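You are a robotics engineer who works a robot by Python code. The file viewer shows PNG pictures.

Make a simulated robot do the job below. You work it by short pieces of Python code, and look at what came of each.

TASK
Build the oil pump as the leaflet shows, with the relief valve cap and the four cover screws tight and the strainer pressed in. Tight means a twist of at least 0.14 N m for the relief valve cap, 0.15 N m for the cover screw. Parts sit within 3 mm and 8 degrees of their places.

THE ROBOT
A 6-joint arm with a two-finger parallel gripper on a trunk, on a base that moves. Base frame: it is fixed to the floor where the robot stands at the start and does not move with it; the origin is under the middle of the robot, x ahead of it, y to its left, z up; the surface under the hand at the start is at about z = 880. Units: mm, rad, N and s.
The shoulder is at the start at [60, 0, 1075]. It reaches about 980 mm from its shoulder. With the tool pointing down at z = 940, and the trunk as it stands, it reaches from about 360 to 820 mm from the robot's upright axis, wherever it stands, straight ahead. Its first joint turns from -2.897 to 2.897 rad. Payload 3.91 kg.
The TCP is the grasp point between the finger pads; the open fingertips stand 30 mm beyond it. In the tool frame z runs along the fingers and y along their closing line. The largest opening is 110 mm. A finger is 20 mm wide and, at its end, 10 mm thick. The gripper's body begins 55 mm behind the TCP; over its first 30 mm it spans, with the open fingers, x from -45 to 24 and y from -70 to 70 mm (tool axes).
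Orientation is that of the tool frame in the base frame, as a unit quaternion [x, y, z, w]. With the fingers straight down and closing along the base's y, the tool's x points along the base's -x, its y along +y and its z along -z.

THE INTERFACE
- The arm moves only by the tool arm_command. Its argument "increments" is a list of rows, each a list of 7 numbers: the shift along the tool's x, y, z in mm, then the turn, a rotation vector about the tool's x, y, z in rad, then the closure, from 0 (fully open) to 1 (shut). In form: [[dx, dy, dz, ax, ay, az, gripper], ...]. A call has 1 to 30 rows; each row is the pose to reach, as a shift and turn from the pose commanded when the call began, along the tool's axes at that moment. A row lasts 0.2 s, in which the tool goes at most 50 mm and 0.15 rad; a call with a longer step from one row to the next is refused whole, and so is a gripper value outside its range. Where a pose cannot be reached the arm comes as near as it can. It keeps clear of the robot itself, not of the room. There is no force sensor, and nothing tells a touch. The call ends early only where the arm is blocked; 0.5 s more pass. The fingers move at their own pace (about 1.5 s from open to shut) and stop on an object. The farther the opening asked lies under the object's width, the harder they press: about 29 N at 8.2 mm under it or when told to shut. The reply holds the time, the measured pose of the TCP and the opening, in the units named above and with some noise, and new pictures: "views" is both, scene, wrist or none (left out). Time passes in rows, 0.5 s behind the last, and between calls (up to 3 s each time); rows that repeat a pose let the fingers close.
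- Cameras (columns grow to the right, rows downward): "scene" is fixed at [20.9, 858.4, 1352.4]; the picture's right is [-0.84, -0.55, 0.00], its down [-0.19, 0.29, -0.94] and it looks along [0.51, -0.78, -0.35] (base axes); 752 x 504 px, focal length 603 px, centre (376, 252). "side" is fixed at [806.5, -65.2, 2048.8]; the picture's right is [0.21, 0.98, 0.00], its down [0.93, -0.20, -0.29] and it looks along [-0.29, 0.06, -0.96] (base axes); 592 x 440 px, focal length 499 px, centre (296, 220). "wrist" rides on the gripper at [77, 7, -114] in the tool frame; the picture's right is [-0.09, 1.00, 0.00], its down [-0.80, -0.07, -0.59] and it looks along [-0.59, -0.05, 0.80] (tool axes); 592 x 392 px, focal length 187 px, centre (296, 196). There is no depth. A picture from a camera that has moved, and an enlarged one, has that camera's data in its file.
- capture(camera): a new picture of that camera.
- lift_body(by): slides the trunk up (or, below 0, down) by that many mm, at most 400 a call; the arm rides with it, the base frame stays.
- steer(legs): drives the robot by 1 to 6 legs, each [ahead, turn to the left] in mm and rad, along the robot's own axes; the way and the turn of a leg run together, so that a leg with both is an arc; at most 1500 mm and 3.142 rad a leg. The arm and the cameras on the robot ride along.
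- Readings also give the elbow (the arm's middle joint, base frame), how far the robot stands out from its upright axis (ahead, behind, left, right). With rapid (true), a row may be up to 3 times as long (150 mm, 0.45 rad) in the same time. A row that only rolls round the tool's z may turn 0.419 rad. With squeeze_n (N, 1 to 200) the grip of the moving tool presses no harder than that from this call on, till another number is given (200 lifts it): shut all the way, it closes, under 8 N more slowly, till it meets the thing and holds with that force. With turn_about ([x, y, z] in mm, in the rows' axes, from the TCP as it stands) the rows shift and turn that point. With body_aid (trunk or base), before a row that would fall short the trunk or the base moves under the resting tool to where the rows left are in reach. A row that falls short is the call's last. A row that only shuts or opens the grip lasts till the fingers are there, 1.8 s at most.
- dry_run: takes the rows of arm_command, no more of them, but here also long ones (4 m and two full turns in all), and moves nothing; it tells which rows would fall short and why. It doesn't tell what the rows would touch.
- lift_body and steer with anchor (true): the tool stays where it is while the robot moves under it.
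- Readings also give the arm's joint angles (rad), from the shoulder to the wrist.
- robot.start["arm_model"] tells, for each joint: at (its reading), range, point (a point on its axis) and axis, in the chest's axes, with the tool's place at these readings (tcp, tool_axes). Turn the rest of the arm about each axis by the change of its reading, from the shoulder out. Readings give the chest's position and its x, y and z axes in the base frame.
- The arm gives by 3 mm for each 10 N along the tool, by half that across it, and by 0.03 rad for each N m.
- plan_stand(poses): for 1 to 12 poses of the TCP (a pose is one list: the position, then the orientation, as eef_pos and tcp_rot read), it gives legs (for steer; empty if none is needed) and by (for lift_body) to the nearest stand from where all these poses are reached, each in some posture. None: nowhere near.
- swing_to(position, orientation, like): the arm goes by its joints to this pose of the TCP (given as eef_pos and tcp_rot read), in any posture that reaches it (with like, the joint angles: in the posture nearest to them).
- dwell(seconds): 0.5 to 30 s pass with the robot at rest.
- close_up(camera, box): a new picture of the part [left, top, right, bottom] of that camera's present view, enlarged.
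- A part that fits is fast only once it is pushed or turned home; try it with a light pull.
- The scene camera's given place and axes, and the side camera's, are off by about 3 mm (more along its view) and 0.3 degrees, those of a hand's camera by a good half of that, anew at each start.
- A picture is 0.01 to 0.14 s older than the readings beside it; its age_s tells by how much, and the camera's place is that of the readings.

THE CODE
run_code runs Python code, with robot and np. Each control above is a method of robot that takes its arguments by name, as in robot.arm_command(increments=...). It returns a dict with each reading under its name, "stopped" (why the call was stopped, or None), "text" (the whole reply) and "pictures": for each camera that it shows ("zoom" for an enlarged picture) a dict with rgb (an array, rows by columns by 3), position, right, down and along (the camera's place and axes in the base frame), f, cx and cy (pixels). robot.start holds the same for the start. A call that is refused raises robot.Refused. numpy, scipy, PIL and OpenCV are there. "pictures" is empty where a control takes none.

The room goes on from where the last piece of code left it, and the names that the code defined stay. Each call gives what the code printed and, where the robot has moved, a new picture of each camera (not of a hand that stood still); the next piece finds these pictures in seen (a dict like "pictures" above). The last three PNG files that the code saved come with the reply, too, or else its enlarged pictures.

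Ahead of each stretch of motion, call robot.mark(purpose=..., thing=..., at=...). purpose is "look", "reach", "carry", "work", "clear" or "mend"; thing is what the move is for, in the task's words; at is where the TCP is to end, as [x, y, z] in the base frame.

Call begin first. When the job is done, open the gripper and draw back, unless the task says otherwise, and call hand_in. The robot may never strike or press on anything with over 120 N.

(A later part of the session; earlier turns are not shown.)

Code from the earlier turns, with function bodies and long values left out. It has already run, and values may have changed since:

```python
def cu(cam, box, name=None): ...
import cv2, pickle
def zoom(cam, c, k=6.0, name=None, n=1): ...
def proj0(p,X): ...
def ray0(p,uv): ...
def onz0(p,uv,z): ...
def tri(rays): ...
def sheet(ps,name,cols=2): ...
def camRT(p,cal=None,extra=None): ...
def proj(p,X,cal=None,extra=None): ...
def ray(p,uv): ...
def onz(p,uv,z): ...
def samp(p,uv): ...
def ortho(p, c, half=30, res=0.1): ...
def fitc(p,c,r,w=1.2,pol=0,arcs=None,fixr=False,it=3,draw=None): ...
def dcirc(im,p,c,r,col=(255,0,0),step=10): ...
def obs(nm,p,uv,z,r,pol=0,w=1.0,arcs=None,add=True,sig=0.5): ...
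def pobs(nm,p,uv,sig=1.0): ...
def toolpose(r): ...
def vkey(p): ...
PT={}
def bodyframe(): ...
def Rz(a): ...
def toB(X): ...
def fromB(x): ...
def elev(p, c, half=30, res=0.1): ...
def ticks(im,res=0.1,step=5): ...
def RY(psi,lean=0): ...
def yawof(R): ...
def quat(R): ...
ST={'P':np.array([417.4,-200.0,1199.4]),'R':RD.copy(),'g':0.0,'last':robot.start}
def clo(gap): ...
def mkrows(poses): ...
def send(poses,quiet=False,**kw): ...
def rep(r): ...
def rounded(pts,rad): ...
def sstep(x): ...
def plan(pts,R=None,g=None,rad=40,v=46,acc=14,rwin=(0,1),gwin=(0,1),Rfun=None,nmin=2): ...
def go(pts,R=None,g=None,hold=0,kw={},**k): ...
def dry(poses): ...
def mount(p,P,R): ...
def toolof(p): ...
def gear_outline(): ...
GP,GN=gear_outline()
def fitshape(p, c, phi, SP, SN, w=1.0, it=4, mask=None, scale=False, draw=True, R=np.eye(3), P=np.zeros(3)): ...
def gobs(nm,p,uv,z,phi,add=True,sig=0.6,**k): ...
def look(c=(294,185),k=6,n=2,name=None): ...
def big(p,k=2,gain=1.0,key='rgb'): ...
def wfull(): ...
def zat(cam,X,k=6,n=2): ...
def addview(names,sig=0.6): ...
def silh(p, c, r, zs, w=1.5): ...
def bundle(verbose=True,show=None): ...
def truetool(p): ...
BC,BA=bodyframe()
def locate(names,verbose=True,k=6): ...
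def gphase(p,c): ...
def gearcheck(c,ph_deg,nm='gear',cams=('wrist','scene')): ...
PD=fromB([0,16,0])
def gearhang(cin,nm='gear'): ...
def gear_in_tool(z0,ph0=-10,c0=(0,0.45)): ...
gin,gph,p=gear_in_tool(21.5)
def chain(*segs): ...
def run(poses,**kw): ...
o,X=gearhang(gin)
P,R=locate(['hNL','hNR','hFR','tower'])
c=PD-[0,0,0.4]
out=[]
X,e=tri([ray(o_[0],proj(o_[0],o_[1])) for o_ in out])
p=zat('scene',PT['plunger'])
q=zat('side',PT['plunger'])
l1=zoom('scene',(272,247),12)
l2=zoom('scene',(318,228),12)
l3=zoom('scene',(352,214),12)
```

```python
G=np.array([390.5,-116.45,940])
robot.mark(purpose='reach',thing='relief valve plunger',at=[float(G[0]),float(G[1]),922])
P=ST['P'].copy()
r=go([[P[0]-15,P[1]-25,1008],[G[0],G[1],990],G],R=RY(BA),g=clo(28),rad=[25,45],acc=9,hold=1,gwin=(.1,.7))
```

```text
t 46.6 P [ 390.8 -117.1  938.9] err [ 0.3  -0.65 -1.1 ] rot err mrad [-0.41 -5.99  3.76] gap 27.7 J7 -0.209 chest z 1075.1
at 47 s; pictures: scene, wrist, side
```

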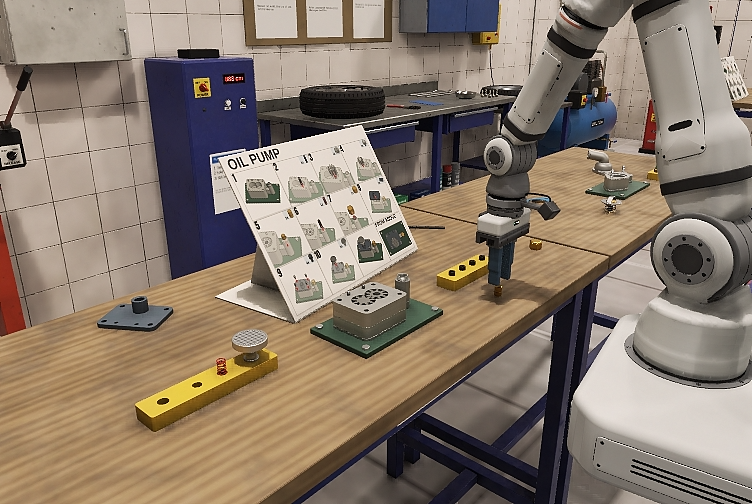

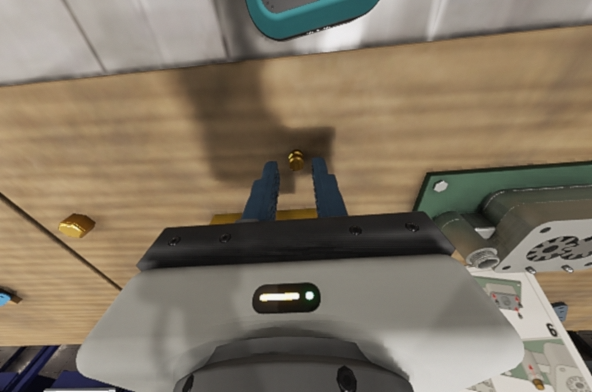

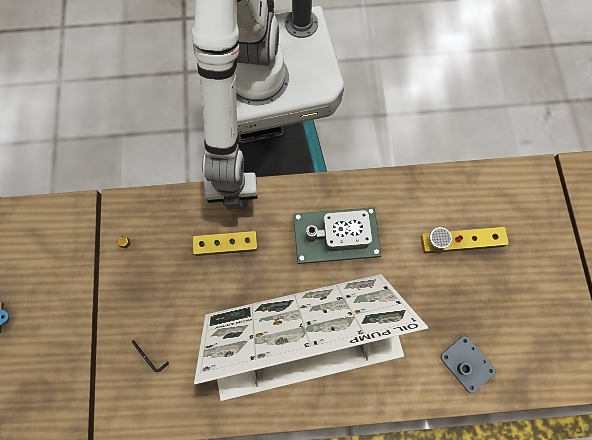

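```python
def big(p,k=2,gain=1.0,key='rgb'): return cv2.resize(np.clip(p[key].astype(float)*gain,0,255).astype(np.uint8),None,fx=k,fy=k,interpolation=cv2.INTER_CUBIC)
P,R=locate(['hNL','hNR','tower'])
w=zat('wrist',PT['plunger']); s=zat('scene',PT['plunger'])
cc,rr,res=fitc(w,PT['plunger'],6.0,0.8,0,draw=w['dr']); print(cc,rr,res,'in tool',R.T@(cc-P)); print(silh(w,PT['plunger'],7,[897]),silh(s,PT['plunger'],7,[884,896]))
sheet([big(w,1.3,1.3,'dr'),s['rgb']],'a.png')
```

```text
hNL out of view
tool [ 390.6  -117.15  939.45] body [ -90.74 -255.63    0.58] err [ 0.1  -0.7  -0.55] rot [-0.11 -4.97  3.87] px res 0.14479657998640505 extra [ 0.4  -0.47  1.27]
[ 391.01 -116.58  900.68] 6.202463951898261 0.10052253022097712 in tool [-0.14  0.6  38.77]
(array([-0.22, -0.98,  0.  ]), array([[897.  ,  -0.33,   6.85]])) (array([-0.93, -0.36,  0.  ]), array([[884.  ,  -0.06,   6.94],
       [896.  ,  -0.04,   6.9 ]]))
at 47 s; pictures: a.png
```

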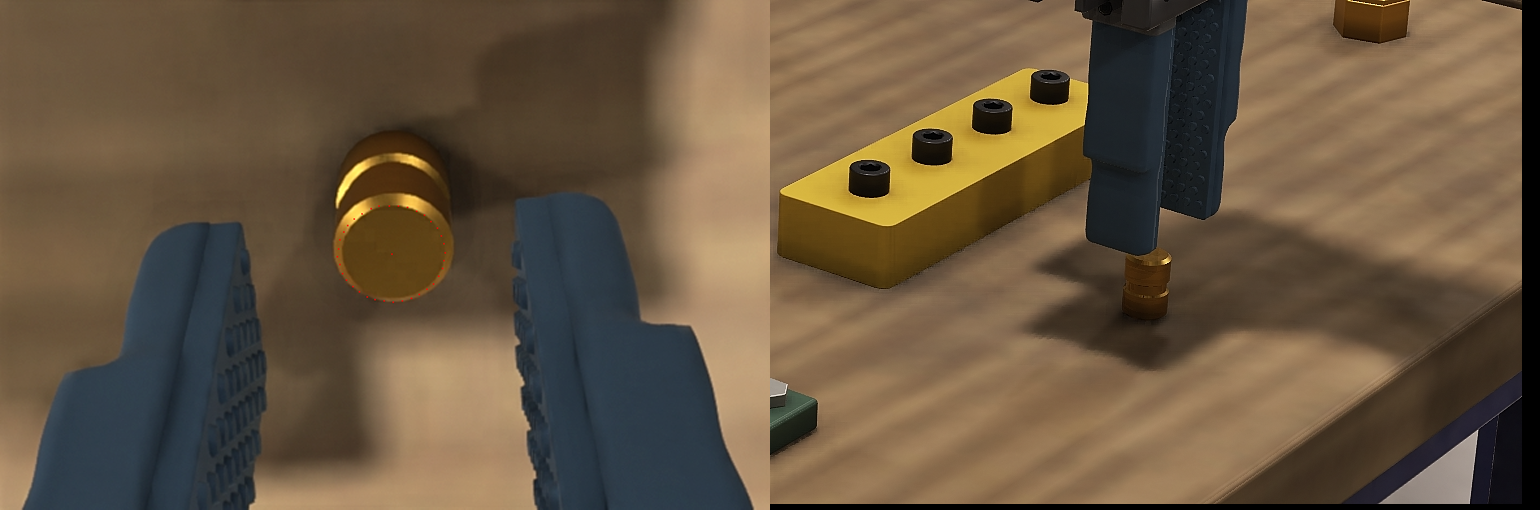

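```python
T=ST['P']+ST['R']@np.array([0.1,0.5,17.5])
poses=plan([T],acc=5)
poses+=[(T,ST['R'],ST['g']),(T,ST['R'],1.0),(T,ST['R'],1.0)]
r=send(poses)
```

```text
t 48.6 P [ 390.5 -116.1  922.3] err [ 0.03 -0.16 -0.2 ] rot err mrad [-0.41 -5.99  3.76] gap 12.3 J7 -0.208 chest z 1075.1
at 49 s; pictures: scene, wrist, side
```

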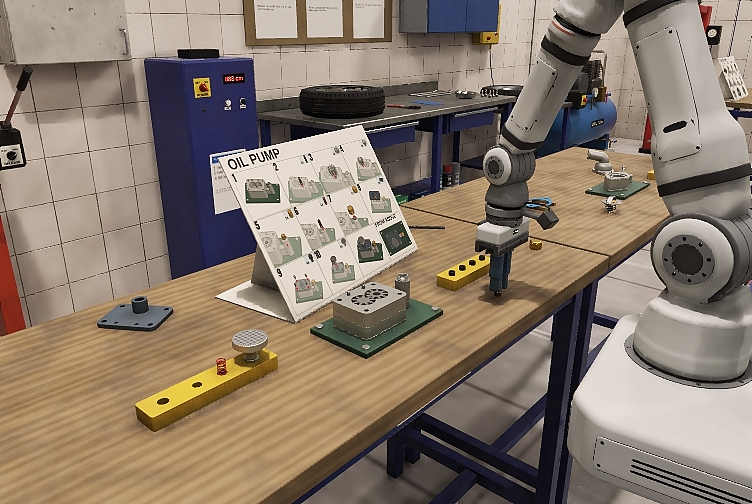

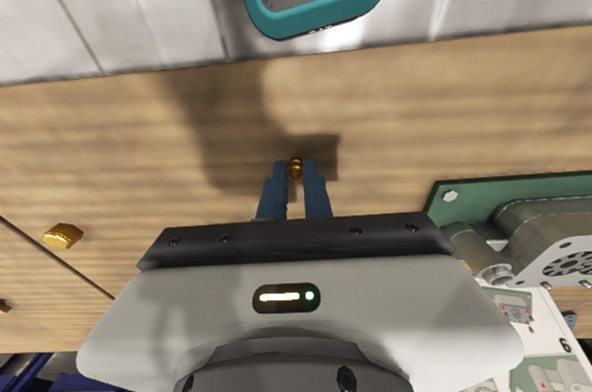

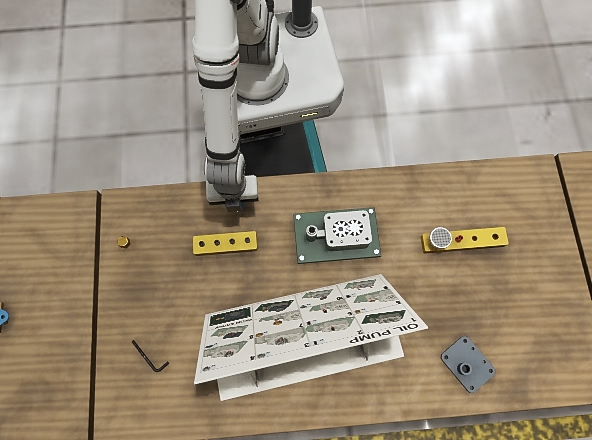

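```python
P,R=locate(['hNR','tower'])
w=zat('wrist',PT['plunger']); s=zat('scene',PT['plunger'])
cc,rr,res=fitc(w,PT['plunger'],6.0,0.8,0,draw=w['dr']); print(cc,rr,res,'in tool',R.T@(cc-P)); print(silh(s,PT['plunger'],7,[884,887]))
sheet([big(w,1.3,1.3,'dr'),s['rgb']],'a.png')
```

```text
tool [ 390.77 -116.15  923.36] body [ -90.7  -254.61  -15.51] err [ 0.3  -0.21  0.86] rot [-0.29 -3.94  4.37] px res 0.2275923914085638 extra [ 0.08 -1.18  0.36]
[ 390.51 -115.99  900.68] 6.918581959680818 0.05549465143104637 in tool [ 0.37  0.11 22.68]
(array([-0.93, -0.36,  0.  ]), array([[884.  ,  -0.14,   6.9 ],
       [887.  ,  -0.13,   6.91]]))
at 49 s; pictures: a.png
```

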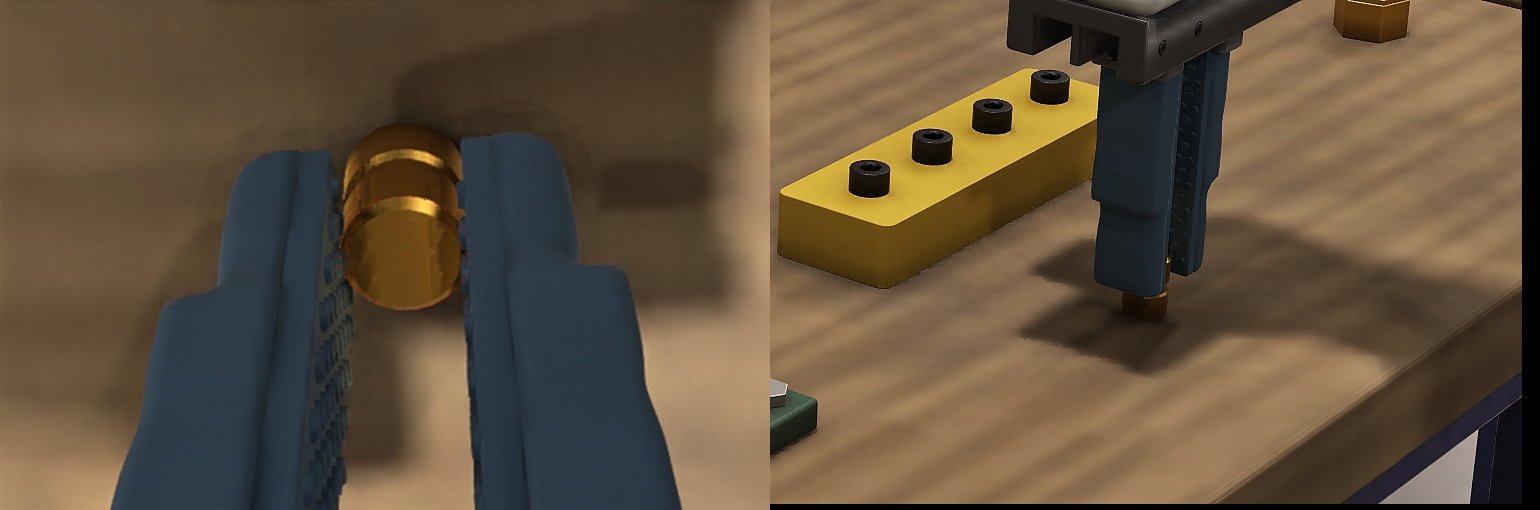

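```python
TW=PT['tower'].copy()
T=TW+[0,0,46.3]-ST['R']@np.array([0.45,0,0])+[0.3,0.2,0]
robot.mark(purpose='carry',thing='relief valve plunger',at=[float(T[0]),float(T[1]),982])
P=ST['P'].copy()
r=go([[P[0],P[1],1022],[T[0],T[1],1022],T],rad=[70,22],acc=8,v=40,hold=1)
```

```text
t 51.8 P [504.4  40.5 997. ] err [-0.01 -0.3  -0.21] rot err mrad [2.13 1.86 1.76] gap 12.2 J7 0.22 chest z 1075.1
at 52 s; pictures: scene, wrist, side
```

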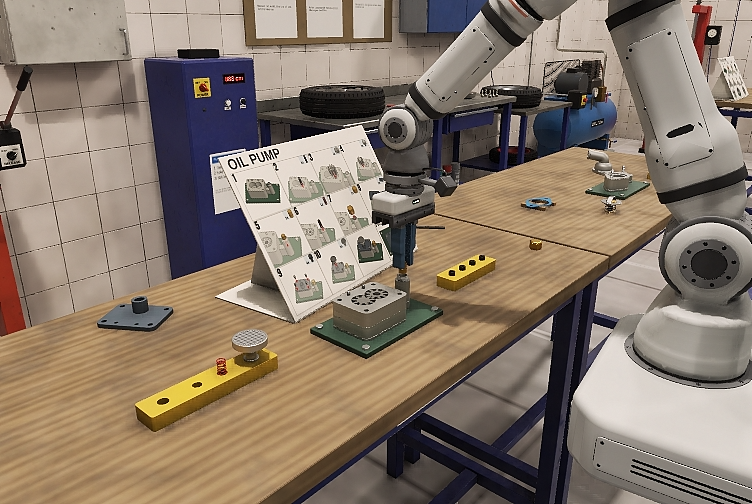

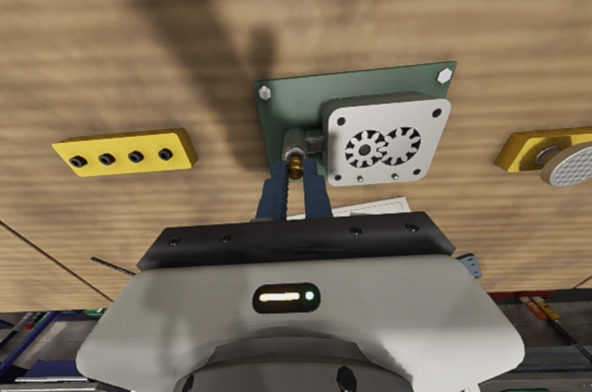

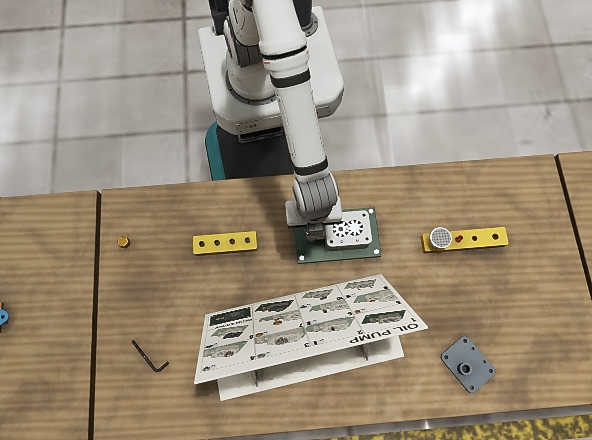

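```python
P,R=locate(['hNL','hNR','hFL','hFR'])
def axis2(w,s,c,r,zw,zs,ww=1.8):
    a1,e1=silh(w,c,r,zw,ww); a2,e2=silh(s,c,r,zs,ww); print(e1.ravel(),'|',e2.ravel())
    d=np.linalg.solve(np.array([a1[:2],a2[:2]]),[np.median(e1[:,1]),np.median(e2[:,1])]); print('offset',d); return d
w=zat('wrist',TW+[0,0,10]); s=zat('scene',TW+[0,0,10])
d=axis2(w,s,TW,7,[958,960,970],[957,959,960]); print('tool offset',(P+R@np.array([.45,0,40])-TW))
sheet([big(w,1.3,1.3),elev(s,TW+[0,0,5],25)],'a.png')
```

```text
tool [503.63  40.55 997.78] body [ -0.1  -84.07  58.91] err [-0.78 -0.25  0.57] rot [ 2.54 -1.23  2.59] px res 0.14216309637436098 extra [ 0.38 -0.47 -0.07]
[958.     0.66   6.88 960.     0.7    6.7  970.     0.39   6.39] | [957.    -0.1    6.86 959.    -0.02   6.82 960.    -0.02   6.82]
offset [ 0.49 -0.79]
tool offset [-0.43  0.05  6.87]
at 52 s; pictures: a.png
```

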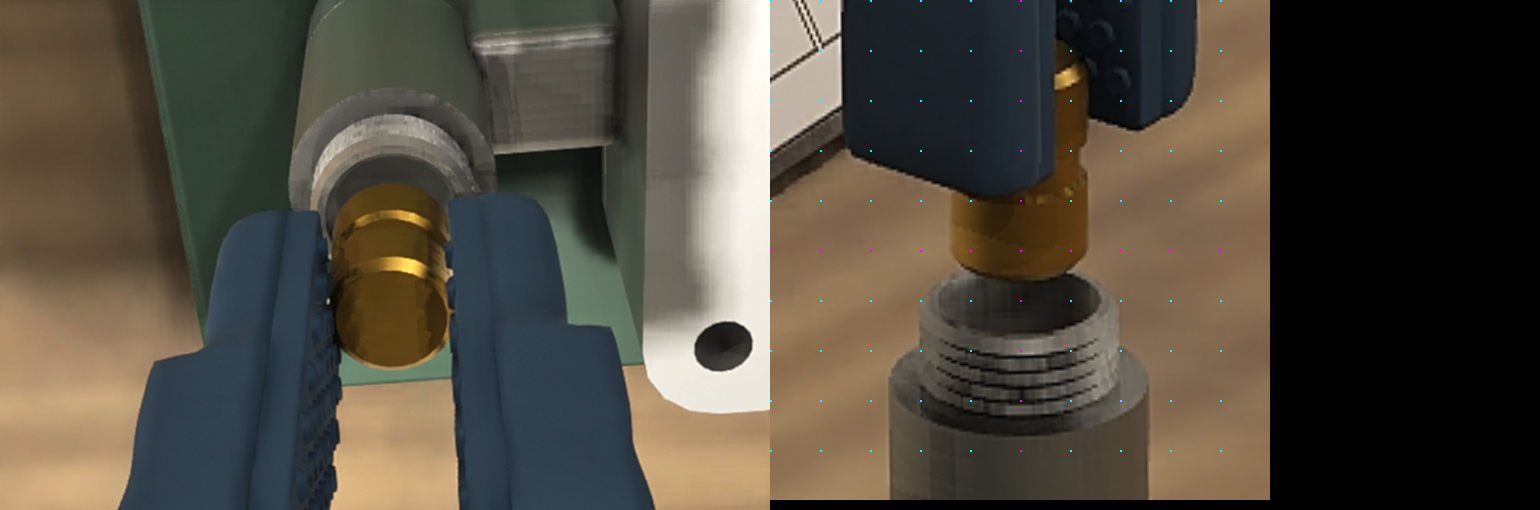

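```python
T=ST['P']+[-0.2,0.3,-15.3]
r=go([T],v=4,acc=2.5)
```

```text
t 53.5 P [503.5  41.7 981.9] err [-0.71  0.6  -0.01] rot err mrad [0.14 1.99 1.76] gap 12.3 J7 0.225 chest z 1075.2
at 53 s; pictures: scene, wrist, side
```

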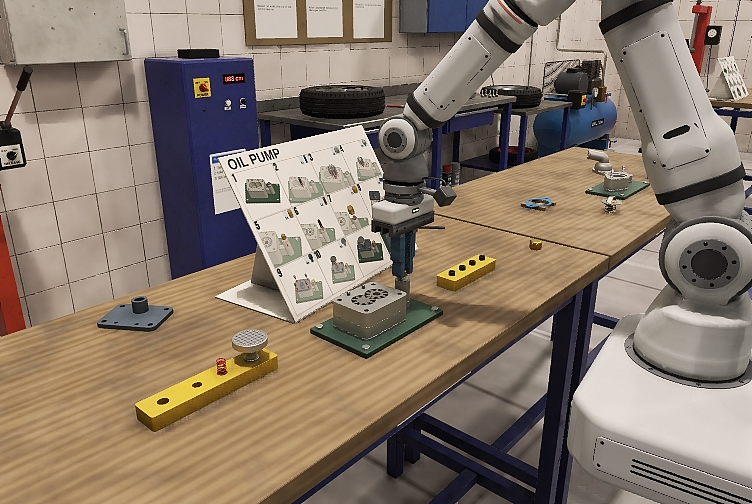

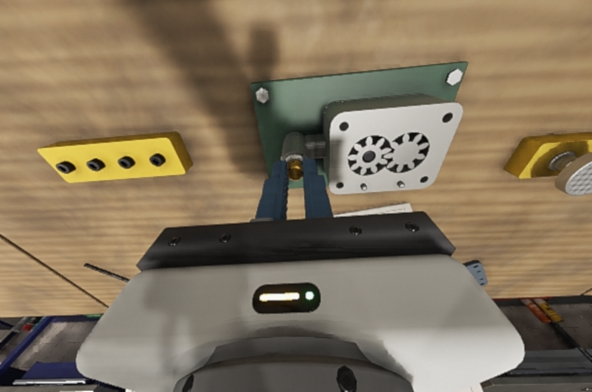

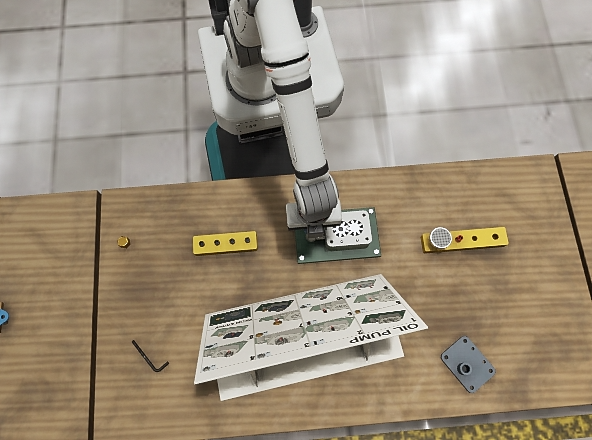

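```python
P,R=locate(['hNL','hNR','hFL','hFR'])
w=zat('wrist',TW+[0,0,5]); s=zat('scene',TW+[0,0,5])
sheet([big(w,1.3,1.3),elev(s,TW+[0,0,5],25)],'a.png')
sp=zat('scene',[589.9,377.7,912]); sq=zat('side',[589.9,377.7,922])
for p_,uv in ((sp,None),(sq,None)):
    c0=np.array([590.0,377.7,922.3]); print(fitc(p_,c0,6.3,0.8,0,draw=p_['dr']))
sheet([elev(sp,[590,377.7,910],25),ticks(ortho(sq,[590,377.7,922.3],25))],'b.png')
```

```text
tool [503.83  41.24 982.81] body [  0.01 -83.37  43.94] err [-0.38  0.14  0.9 ] rot [ 1.44 -0.38  3.26] px res 0.17170823619431985 extra [-1.43 -0.51  0.71]
(array([589.08, 378.61, 922.3 ]), np.float64(6.41658758506261), np.float64(0.1449829507667575))
(array([590.29, 377.56, 922.3 ]), np.float64(6.426172105527689), np.float64(0.061505266765223165))
at 53 s; pictures: a.png, b.png
```

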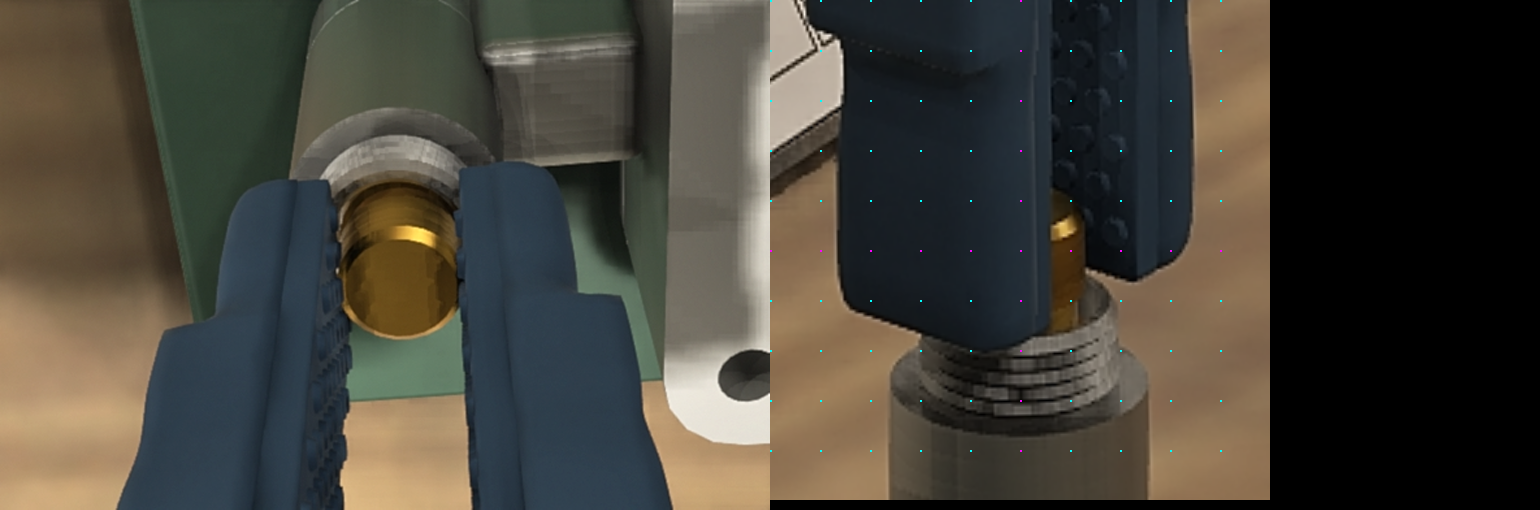

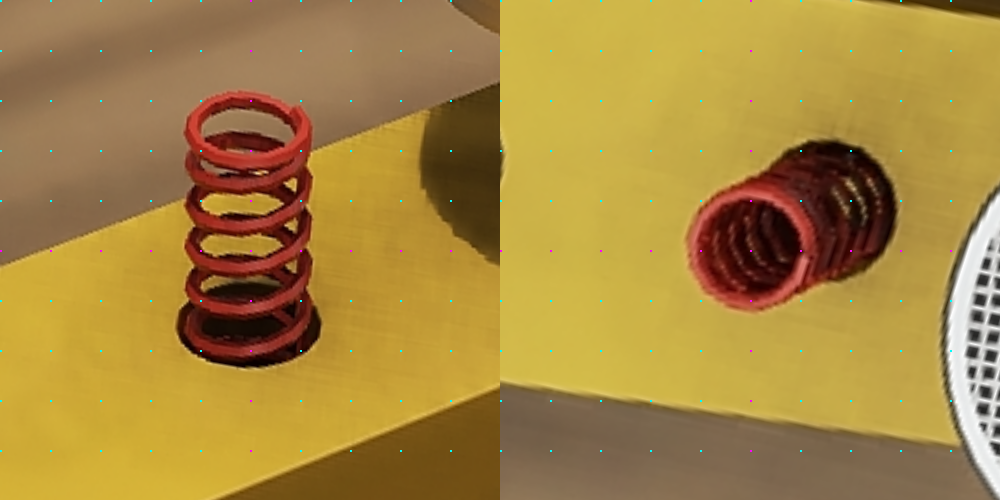

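```python
robot.mark(purpose='clear',thing='relief valve plunger',at=(ST['P']+[0,0,20]).tolist())
P=ST['P'].copy(); R=ST['R']
send([(P,R,clo(20)),(P,R,clo(20))],quiet=True)
SPR=np.array([590.2,377.6,922.0])
G=SPR+[0.3,0.6,39]
robot.mark(purpose='reach',thing='relief valve spring',at=[float(G[0]),float(G[1]),943])
poses=chain(dict(pts=[[P[0],P[1],1010],[G[0],G[1],1005],[G[0],G[1],978]],rad=[25,25],acc=10),dict(pts=[G],acc=5),1)
r=run(poses)
```

```text
t 58.2 P [591.9 377.6 959.7] err [ 1.4 -0.6 -1.3] rot err mrad [0.14 1.99 1.76] gap 20.5 J7 0.75 chest z 1075.1
at 58 s; pictures: scene, wrist, side
```

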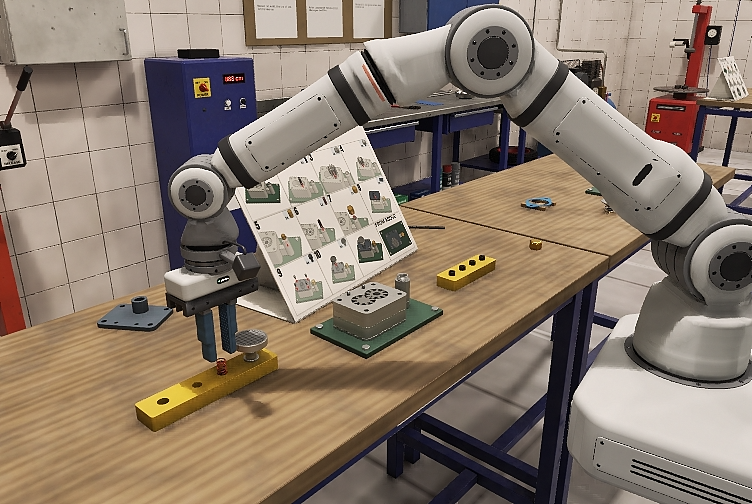

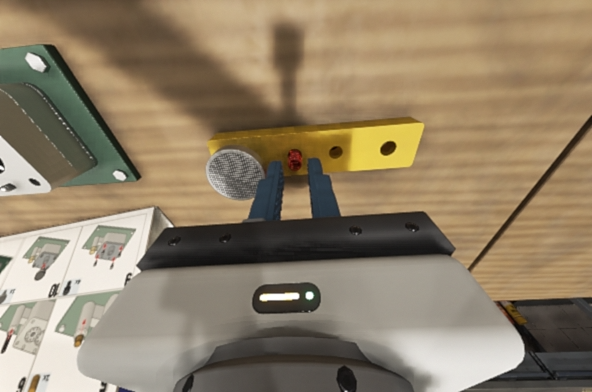

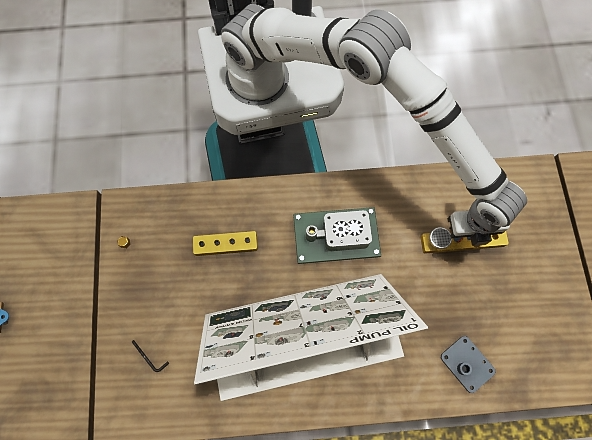

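```python
w=zat('wrist',SPR); s=zat('scene',SPR); q=zat('side',TW,12)
P,R=truetool(w); cc,rr,res=fitc(w,SPR,6.3,1.2,0,arcs=[(-100,100)],fixr=True,draw=w['dr']); print(P,cc,rr,res,'in tool',R.T@(cc-P))
sheet([big(w,1.3,1.3,'dr'),s['rgb'],big(q,1,1.5),zat('scene',TW)['rgb']],'a.png')
```

```text
[591.3  379.53 958.9 ] [589.86 378.15 922.  ] 6.3 0.3173239433835562 in tool [ 1.25 -1.64 36.89]
at 58 s; pictures: a.png
```

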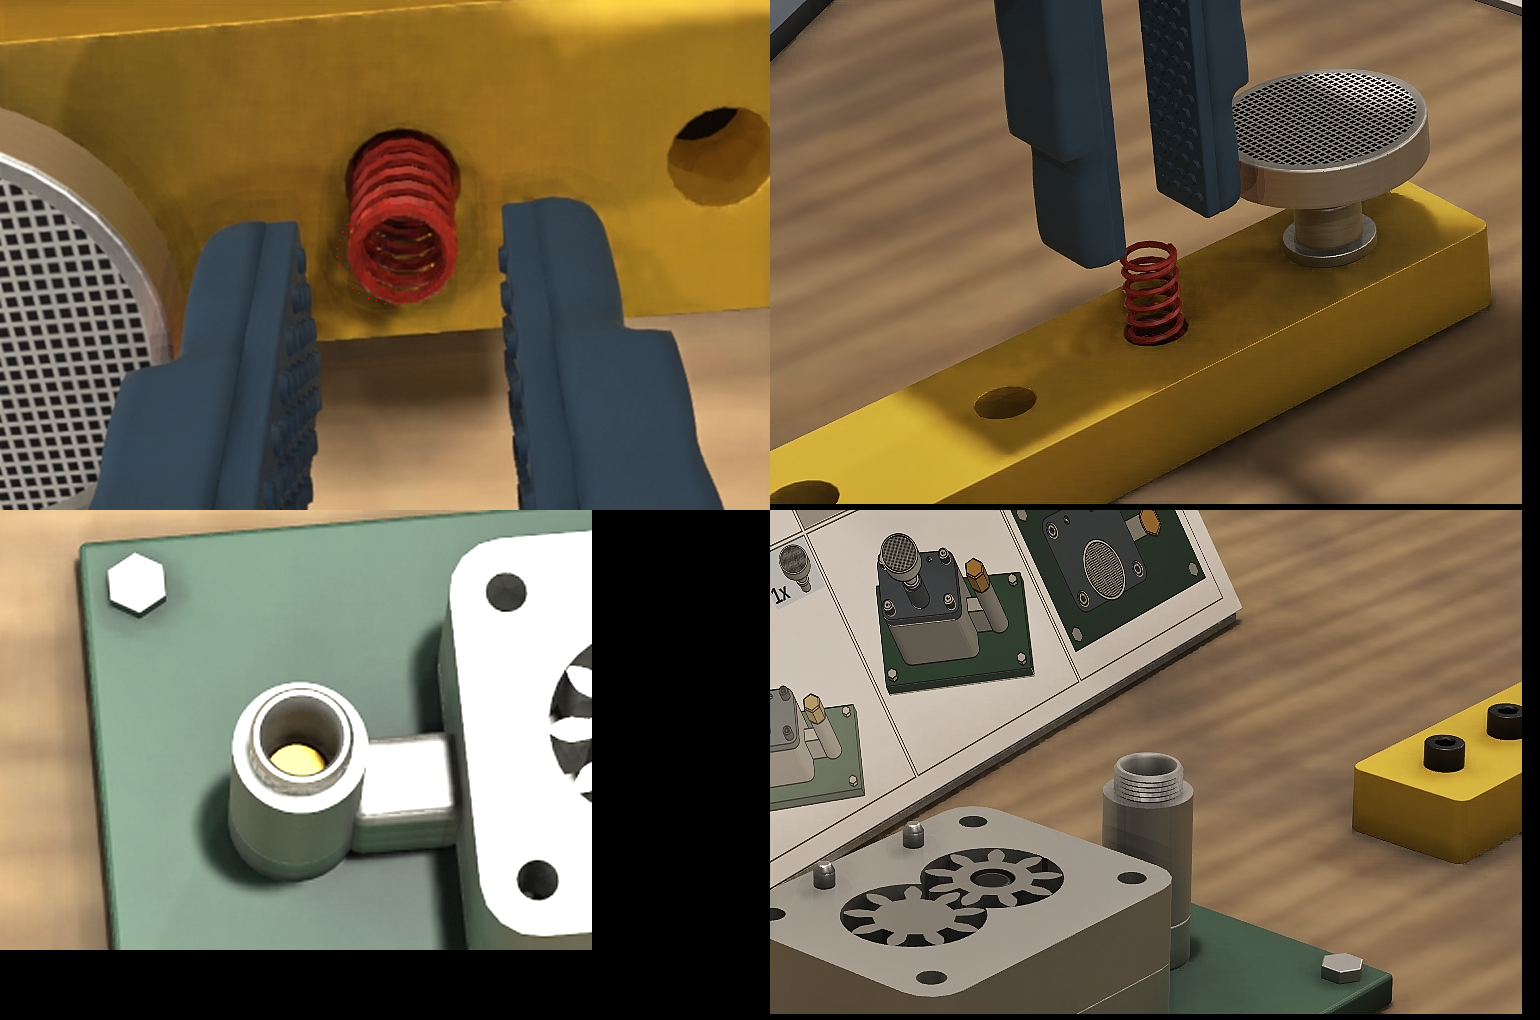

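```python
for dz in(26,28,30,32): 
    print(dz,onz(q,(297.5,259),TW[2]-dz)-TW)
cc=onz(w,(309.2,196.5),921.6); e=R.T@(cc-P); print(e)
T=ST['P']+ST['R']@np.array([0.2,0.0,17.0])
poses=plan([T],acc=5)
poses+=[(T,ST['R'],ST['g']),(T,ST['R'],1.0),(T,ST['R'],1.0)]
r=send(poses,squeeze_n=14)
```

```text
26 [ -0.71   0.12 -26.  ]
28 [ -1.25   0.3  -28.  ]
30 [ -1.79   0.49 -30.  ]
32 [ -2.33   0.67 -32.  ]
[ 0.78 -0.54 37.29]
t 60.8 P [591.7 376.7 942.7] err [ 1.4  -1.53 -1.3 ] rot err mrad [0.14 1.99 1.76] gap 12.2 J7 0.749 chest z 1075.2
at 61 s; pictures: scene, wrist, side
```

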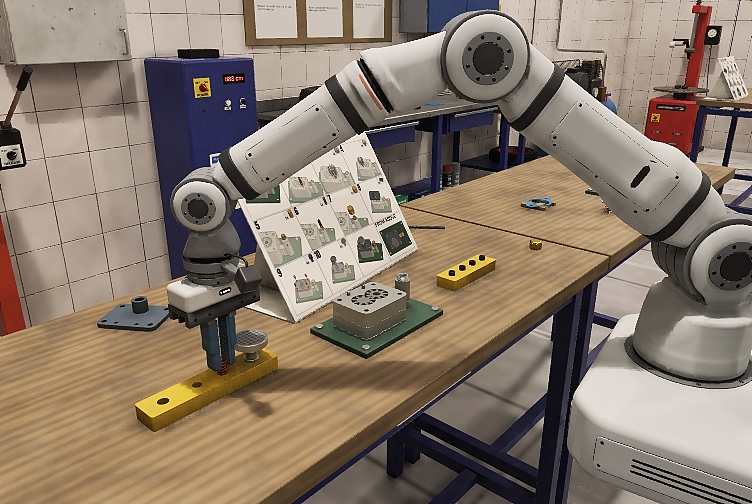

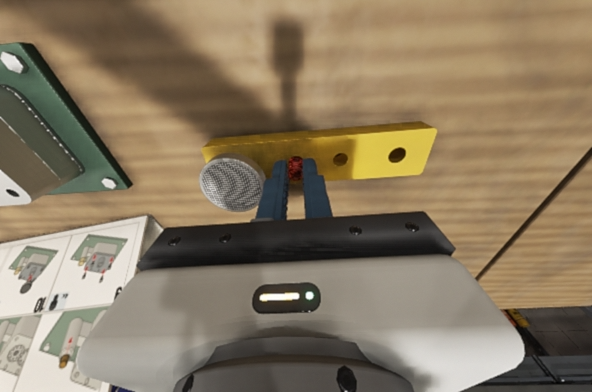

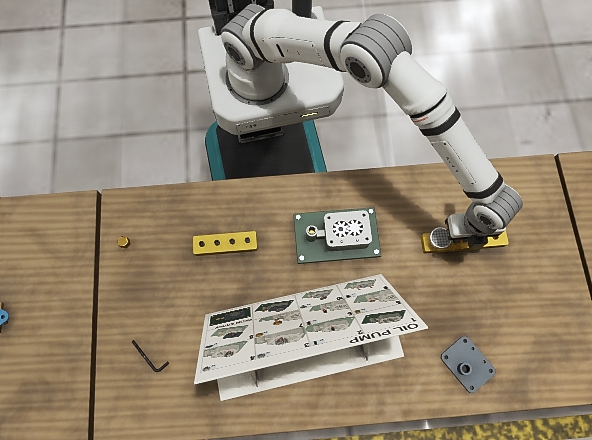

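```python
w=zat('wrist',SPR); s=zat('scene',SPR)
sheet([big(w,1.3,1.3,'dr'),s['rgb']],'a.png'); print(truetool(w)[0])
```

```text
[590.62 377.94 943.38]
at 61 s; pictures: a.png
```

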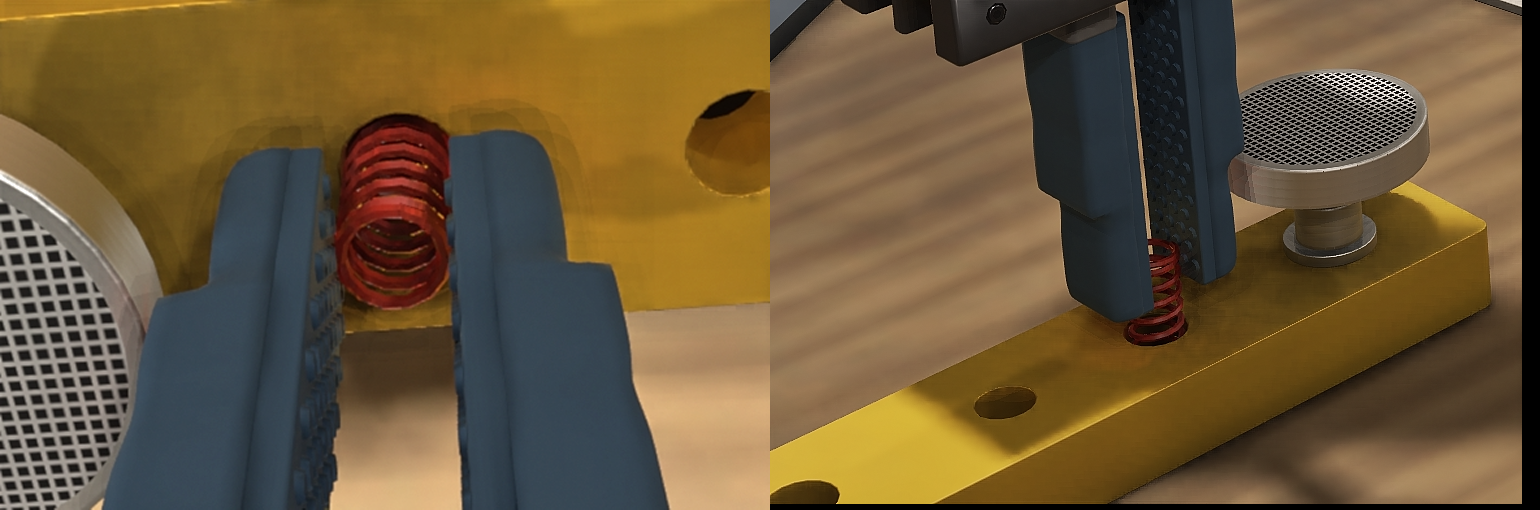

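```python
T=TW+[0.3,0.0,67]
robot.mark(purpose='carry',thing='relief valve spring',at=[float(T[0]),float(T[1]),983])
P=ST['P'].copy()
r=go([[P[0],P[1],1045],[T[0],T[1],1045],T],rad=[35,24],acc=8,v=44,hold=1)
```

```text
t 64.3 P [ 503.1   41.4 1017.8] err [-0.87  0.74 -0.11] rot err mrad [0.27 3.99 1.76] gap 12.1 J7 0.223 chest z 1075.1
at 64 s; pictures: scene, wrist, side
```

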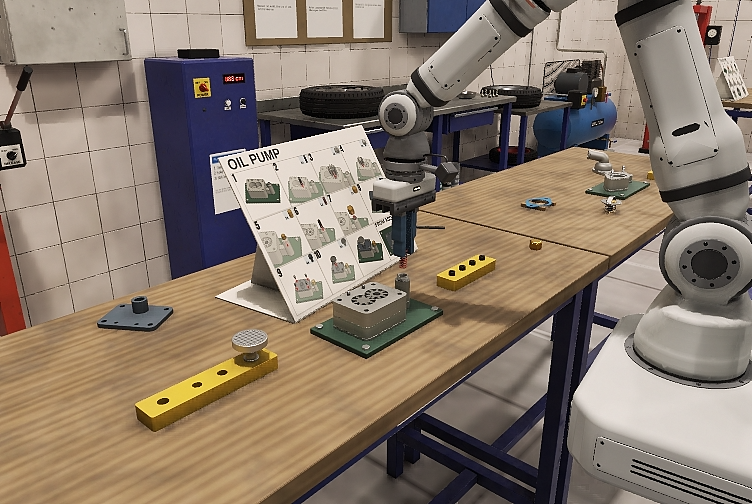

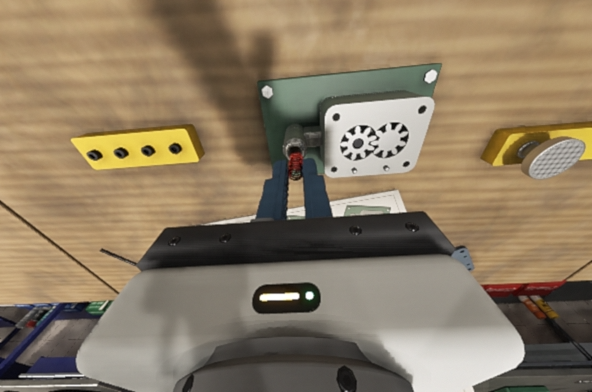

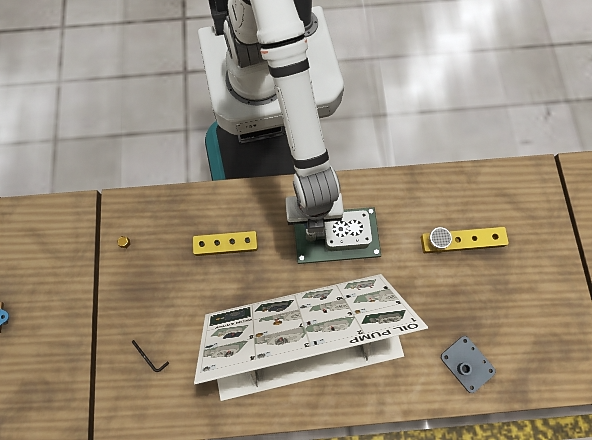

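```python
P,R=locate(['hNL','hNR','hFL','hFR'])
w=zat('wrist',TW+[0,0,20]); s=zat('scene',TW+[0,0,20])
for z in (958,970,980): dcirc(w['dr'],w,[TW[0],TW[1],z],6.3,(0,255,0))
sheet([big(w,1.3,1.3,'dr'),elev(s,TW+[0,0,20],30)],'a.png')
```

```text
tool [ 502.51   41.3  1019.14] body [ -1.31 -83.48  80.27] err [-1.46  0.64  1.22] rot [2.44 3.29 3.5 ] px res 0.16535106990983195 extra [-0.64 -0.38  0.22]
at 64 s; pictures: a.png
```

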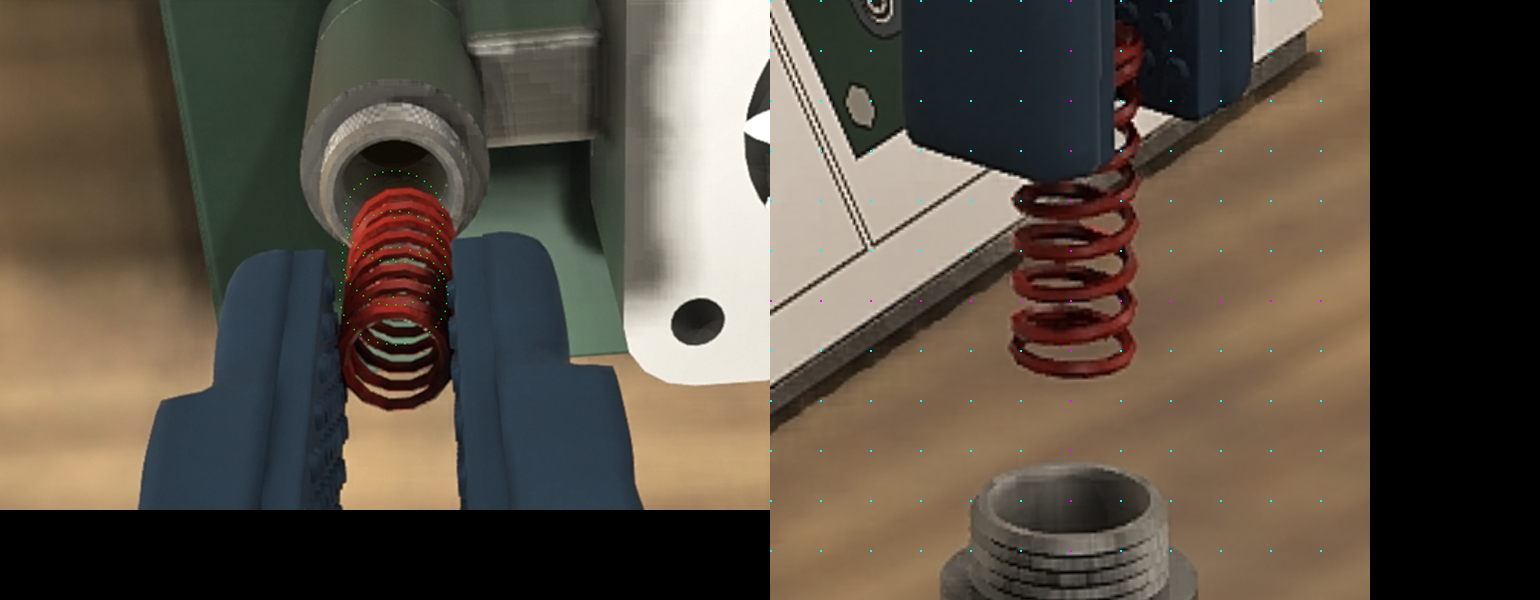

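```python
T=ST['P']+[0.5,-0.5,-36.3]
r=go([T+[0,0,30],T],rad=2,v=7,acc=3)
```

```text
t 66.5 P [505.1  40.5 981.1] err [ 0.63  0.34 -0.51] rot err mrad [0.27 3.99 1.76] gap 12.1 J7 0.22 chest z 1075.1
at 66 s; pictures: scene, wrist, side
```

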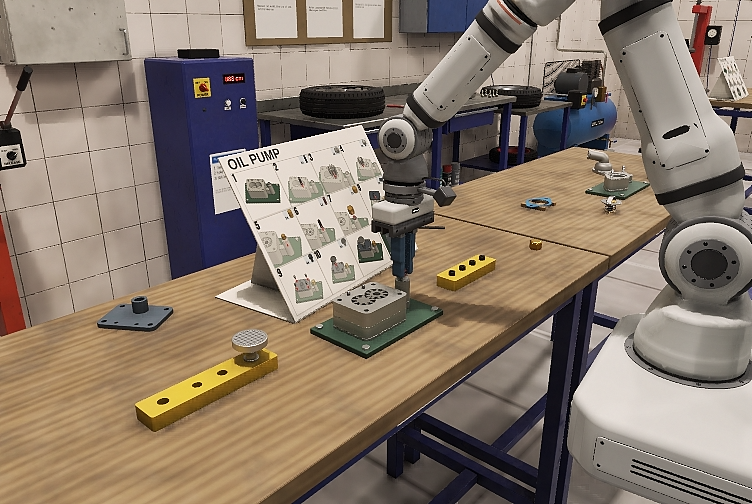

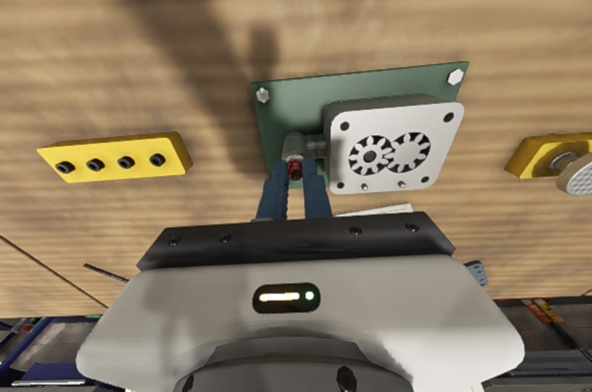

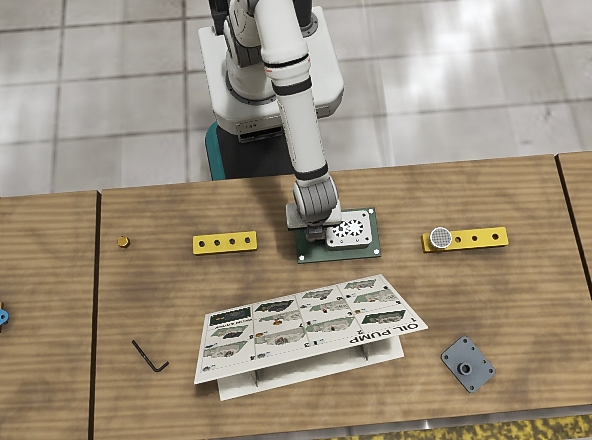

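```python
P,R=locate(['hNL','hNR','hFL','hFR'])
w=zat('wrist',TW+[0,0,5]); s=zat('scene',TW+[0,0,5])
sheet([big(w,1.3,1.3),elev(s,TW+[0,0,5],25)],'a.png')
def hexshape(af,n=7,fr=.38):
    t=np.linspace(-fr,fr,n)*af/np.sqrt(3); P_=np.stack([np.full(n,af/2),t],1); N_=np.tile([1.,0],(n,1))
    return np.vstack([P_@Rz(k*np.pi/3)[:2,:2].T for k in range(6)]),np.vstack([N_@Rz(k*np.pi/3)[:2,:2].T for k in range(6)])
q=zat('side',PT['cap']); s2=zat('scene',PT['cap'])
HP,HN=hexshape(21.3)
cc,ph,sc,res=fitshape(q,PT['cap'],np.radians(-24),HP,HN,w=0.8,scale=True); print(cc,np.degrees(ph),sc,res)
sheet([ticks(ortho(q,PT['cap'],25)),elev(s2,PT['cap']-[0,0,10],25),q['dr']],'b.png',3)
```

```text
tool [504.09  40.62 982.25] body [  0.34 -83.95  43.38] err [-0.38  0.45  0.64] rot [2.47 1.65 3.4 ] px res 0.06969822144282034 extra [0.65 0.14 0.71]
[ 418.97 -400.29  900.02] -25.327376827864896 0.9925342813145814 0.06244846852830549
at 66 s; pictures: a.png, b.png
```

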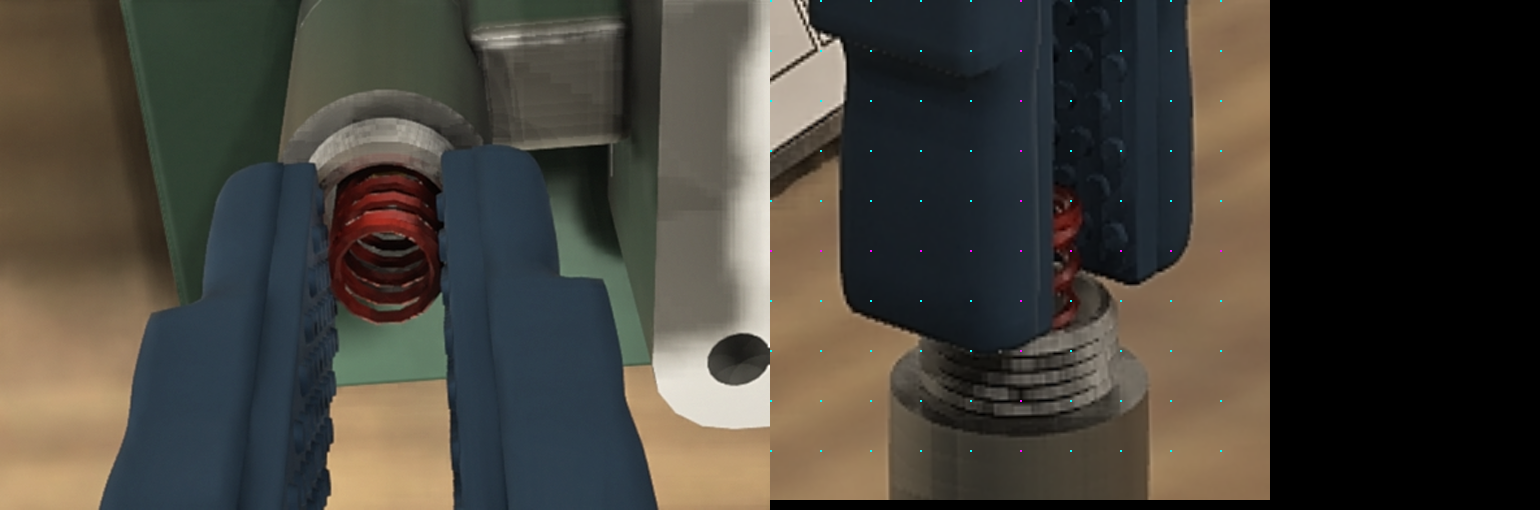

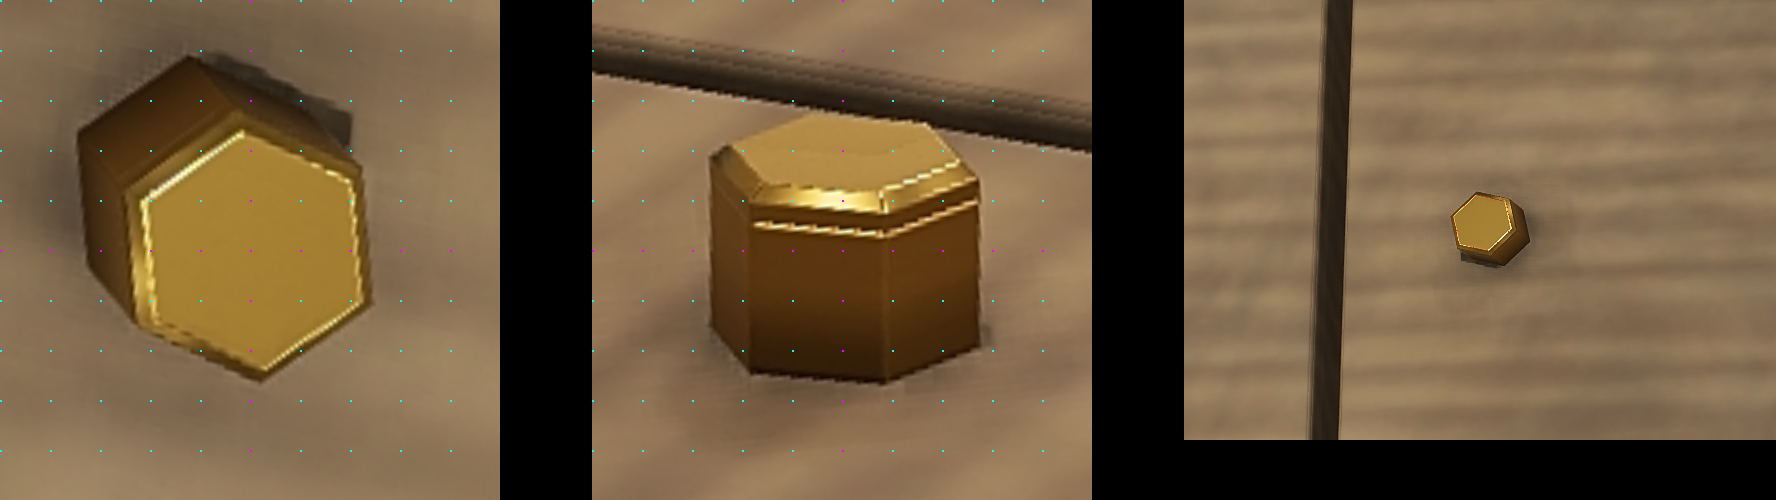

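```python
robot.mark(purpose='clear',thing='relief valve spring',at=(ST['P']+[0,0,20]).tolist())
P=ST['P'].copy(); R=ST['R']
send([(P,R,clo(22)),(P,R,clo(22))],quiet=True,squeeze_n=200)
CAP=np.array([419.0,-400.2,900.0]); psi=np.radians(64.7)-0.002
G=CAP+[0.3,0,39]
robot.mark(purpose='reach',thing='relief valve cap',at=[float(G[0]),float(G[1]),917])
poses=chain(dict(pts=[[P[0],P[1],1012],[G[0],G[1],990],G],R=RY(psi),g=clo(40),rad=[25,45],acc=9,rwin=(.08,.9),gwin=(.1,.7)),1)
print(len(poses)); r=run(poses)
```

```text
18
t 71.2 P [ 418.6 -402.4  938.3] err [-0.7 -2.2 -0.7] rot err mrad [ 2.14 -3.38 -0.06] gap 40.2 J7 -1.972 chest z 1075.1
at 71 s; pictures: scene, wrist, side
```

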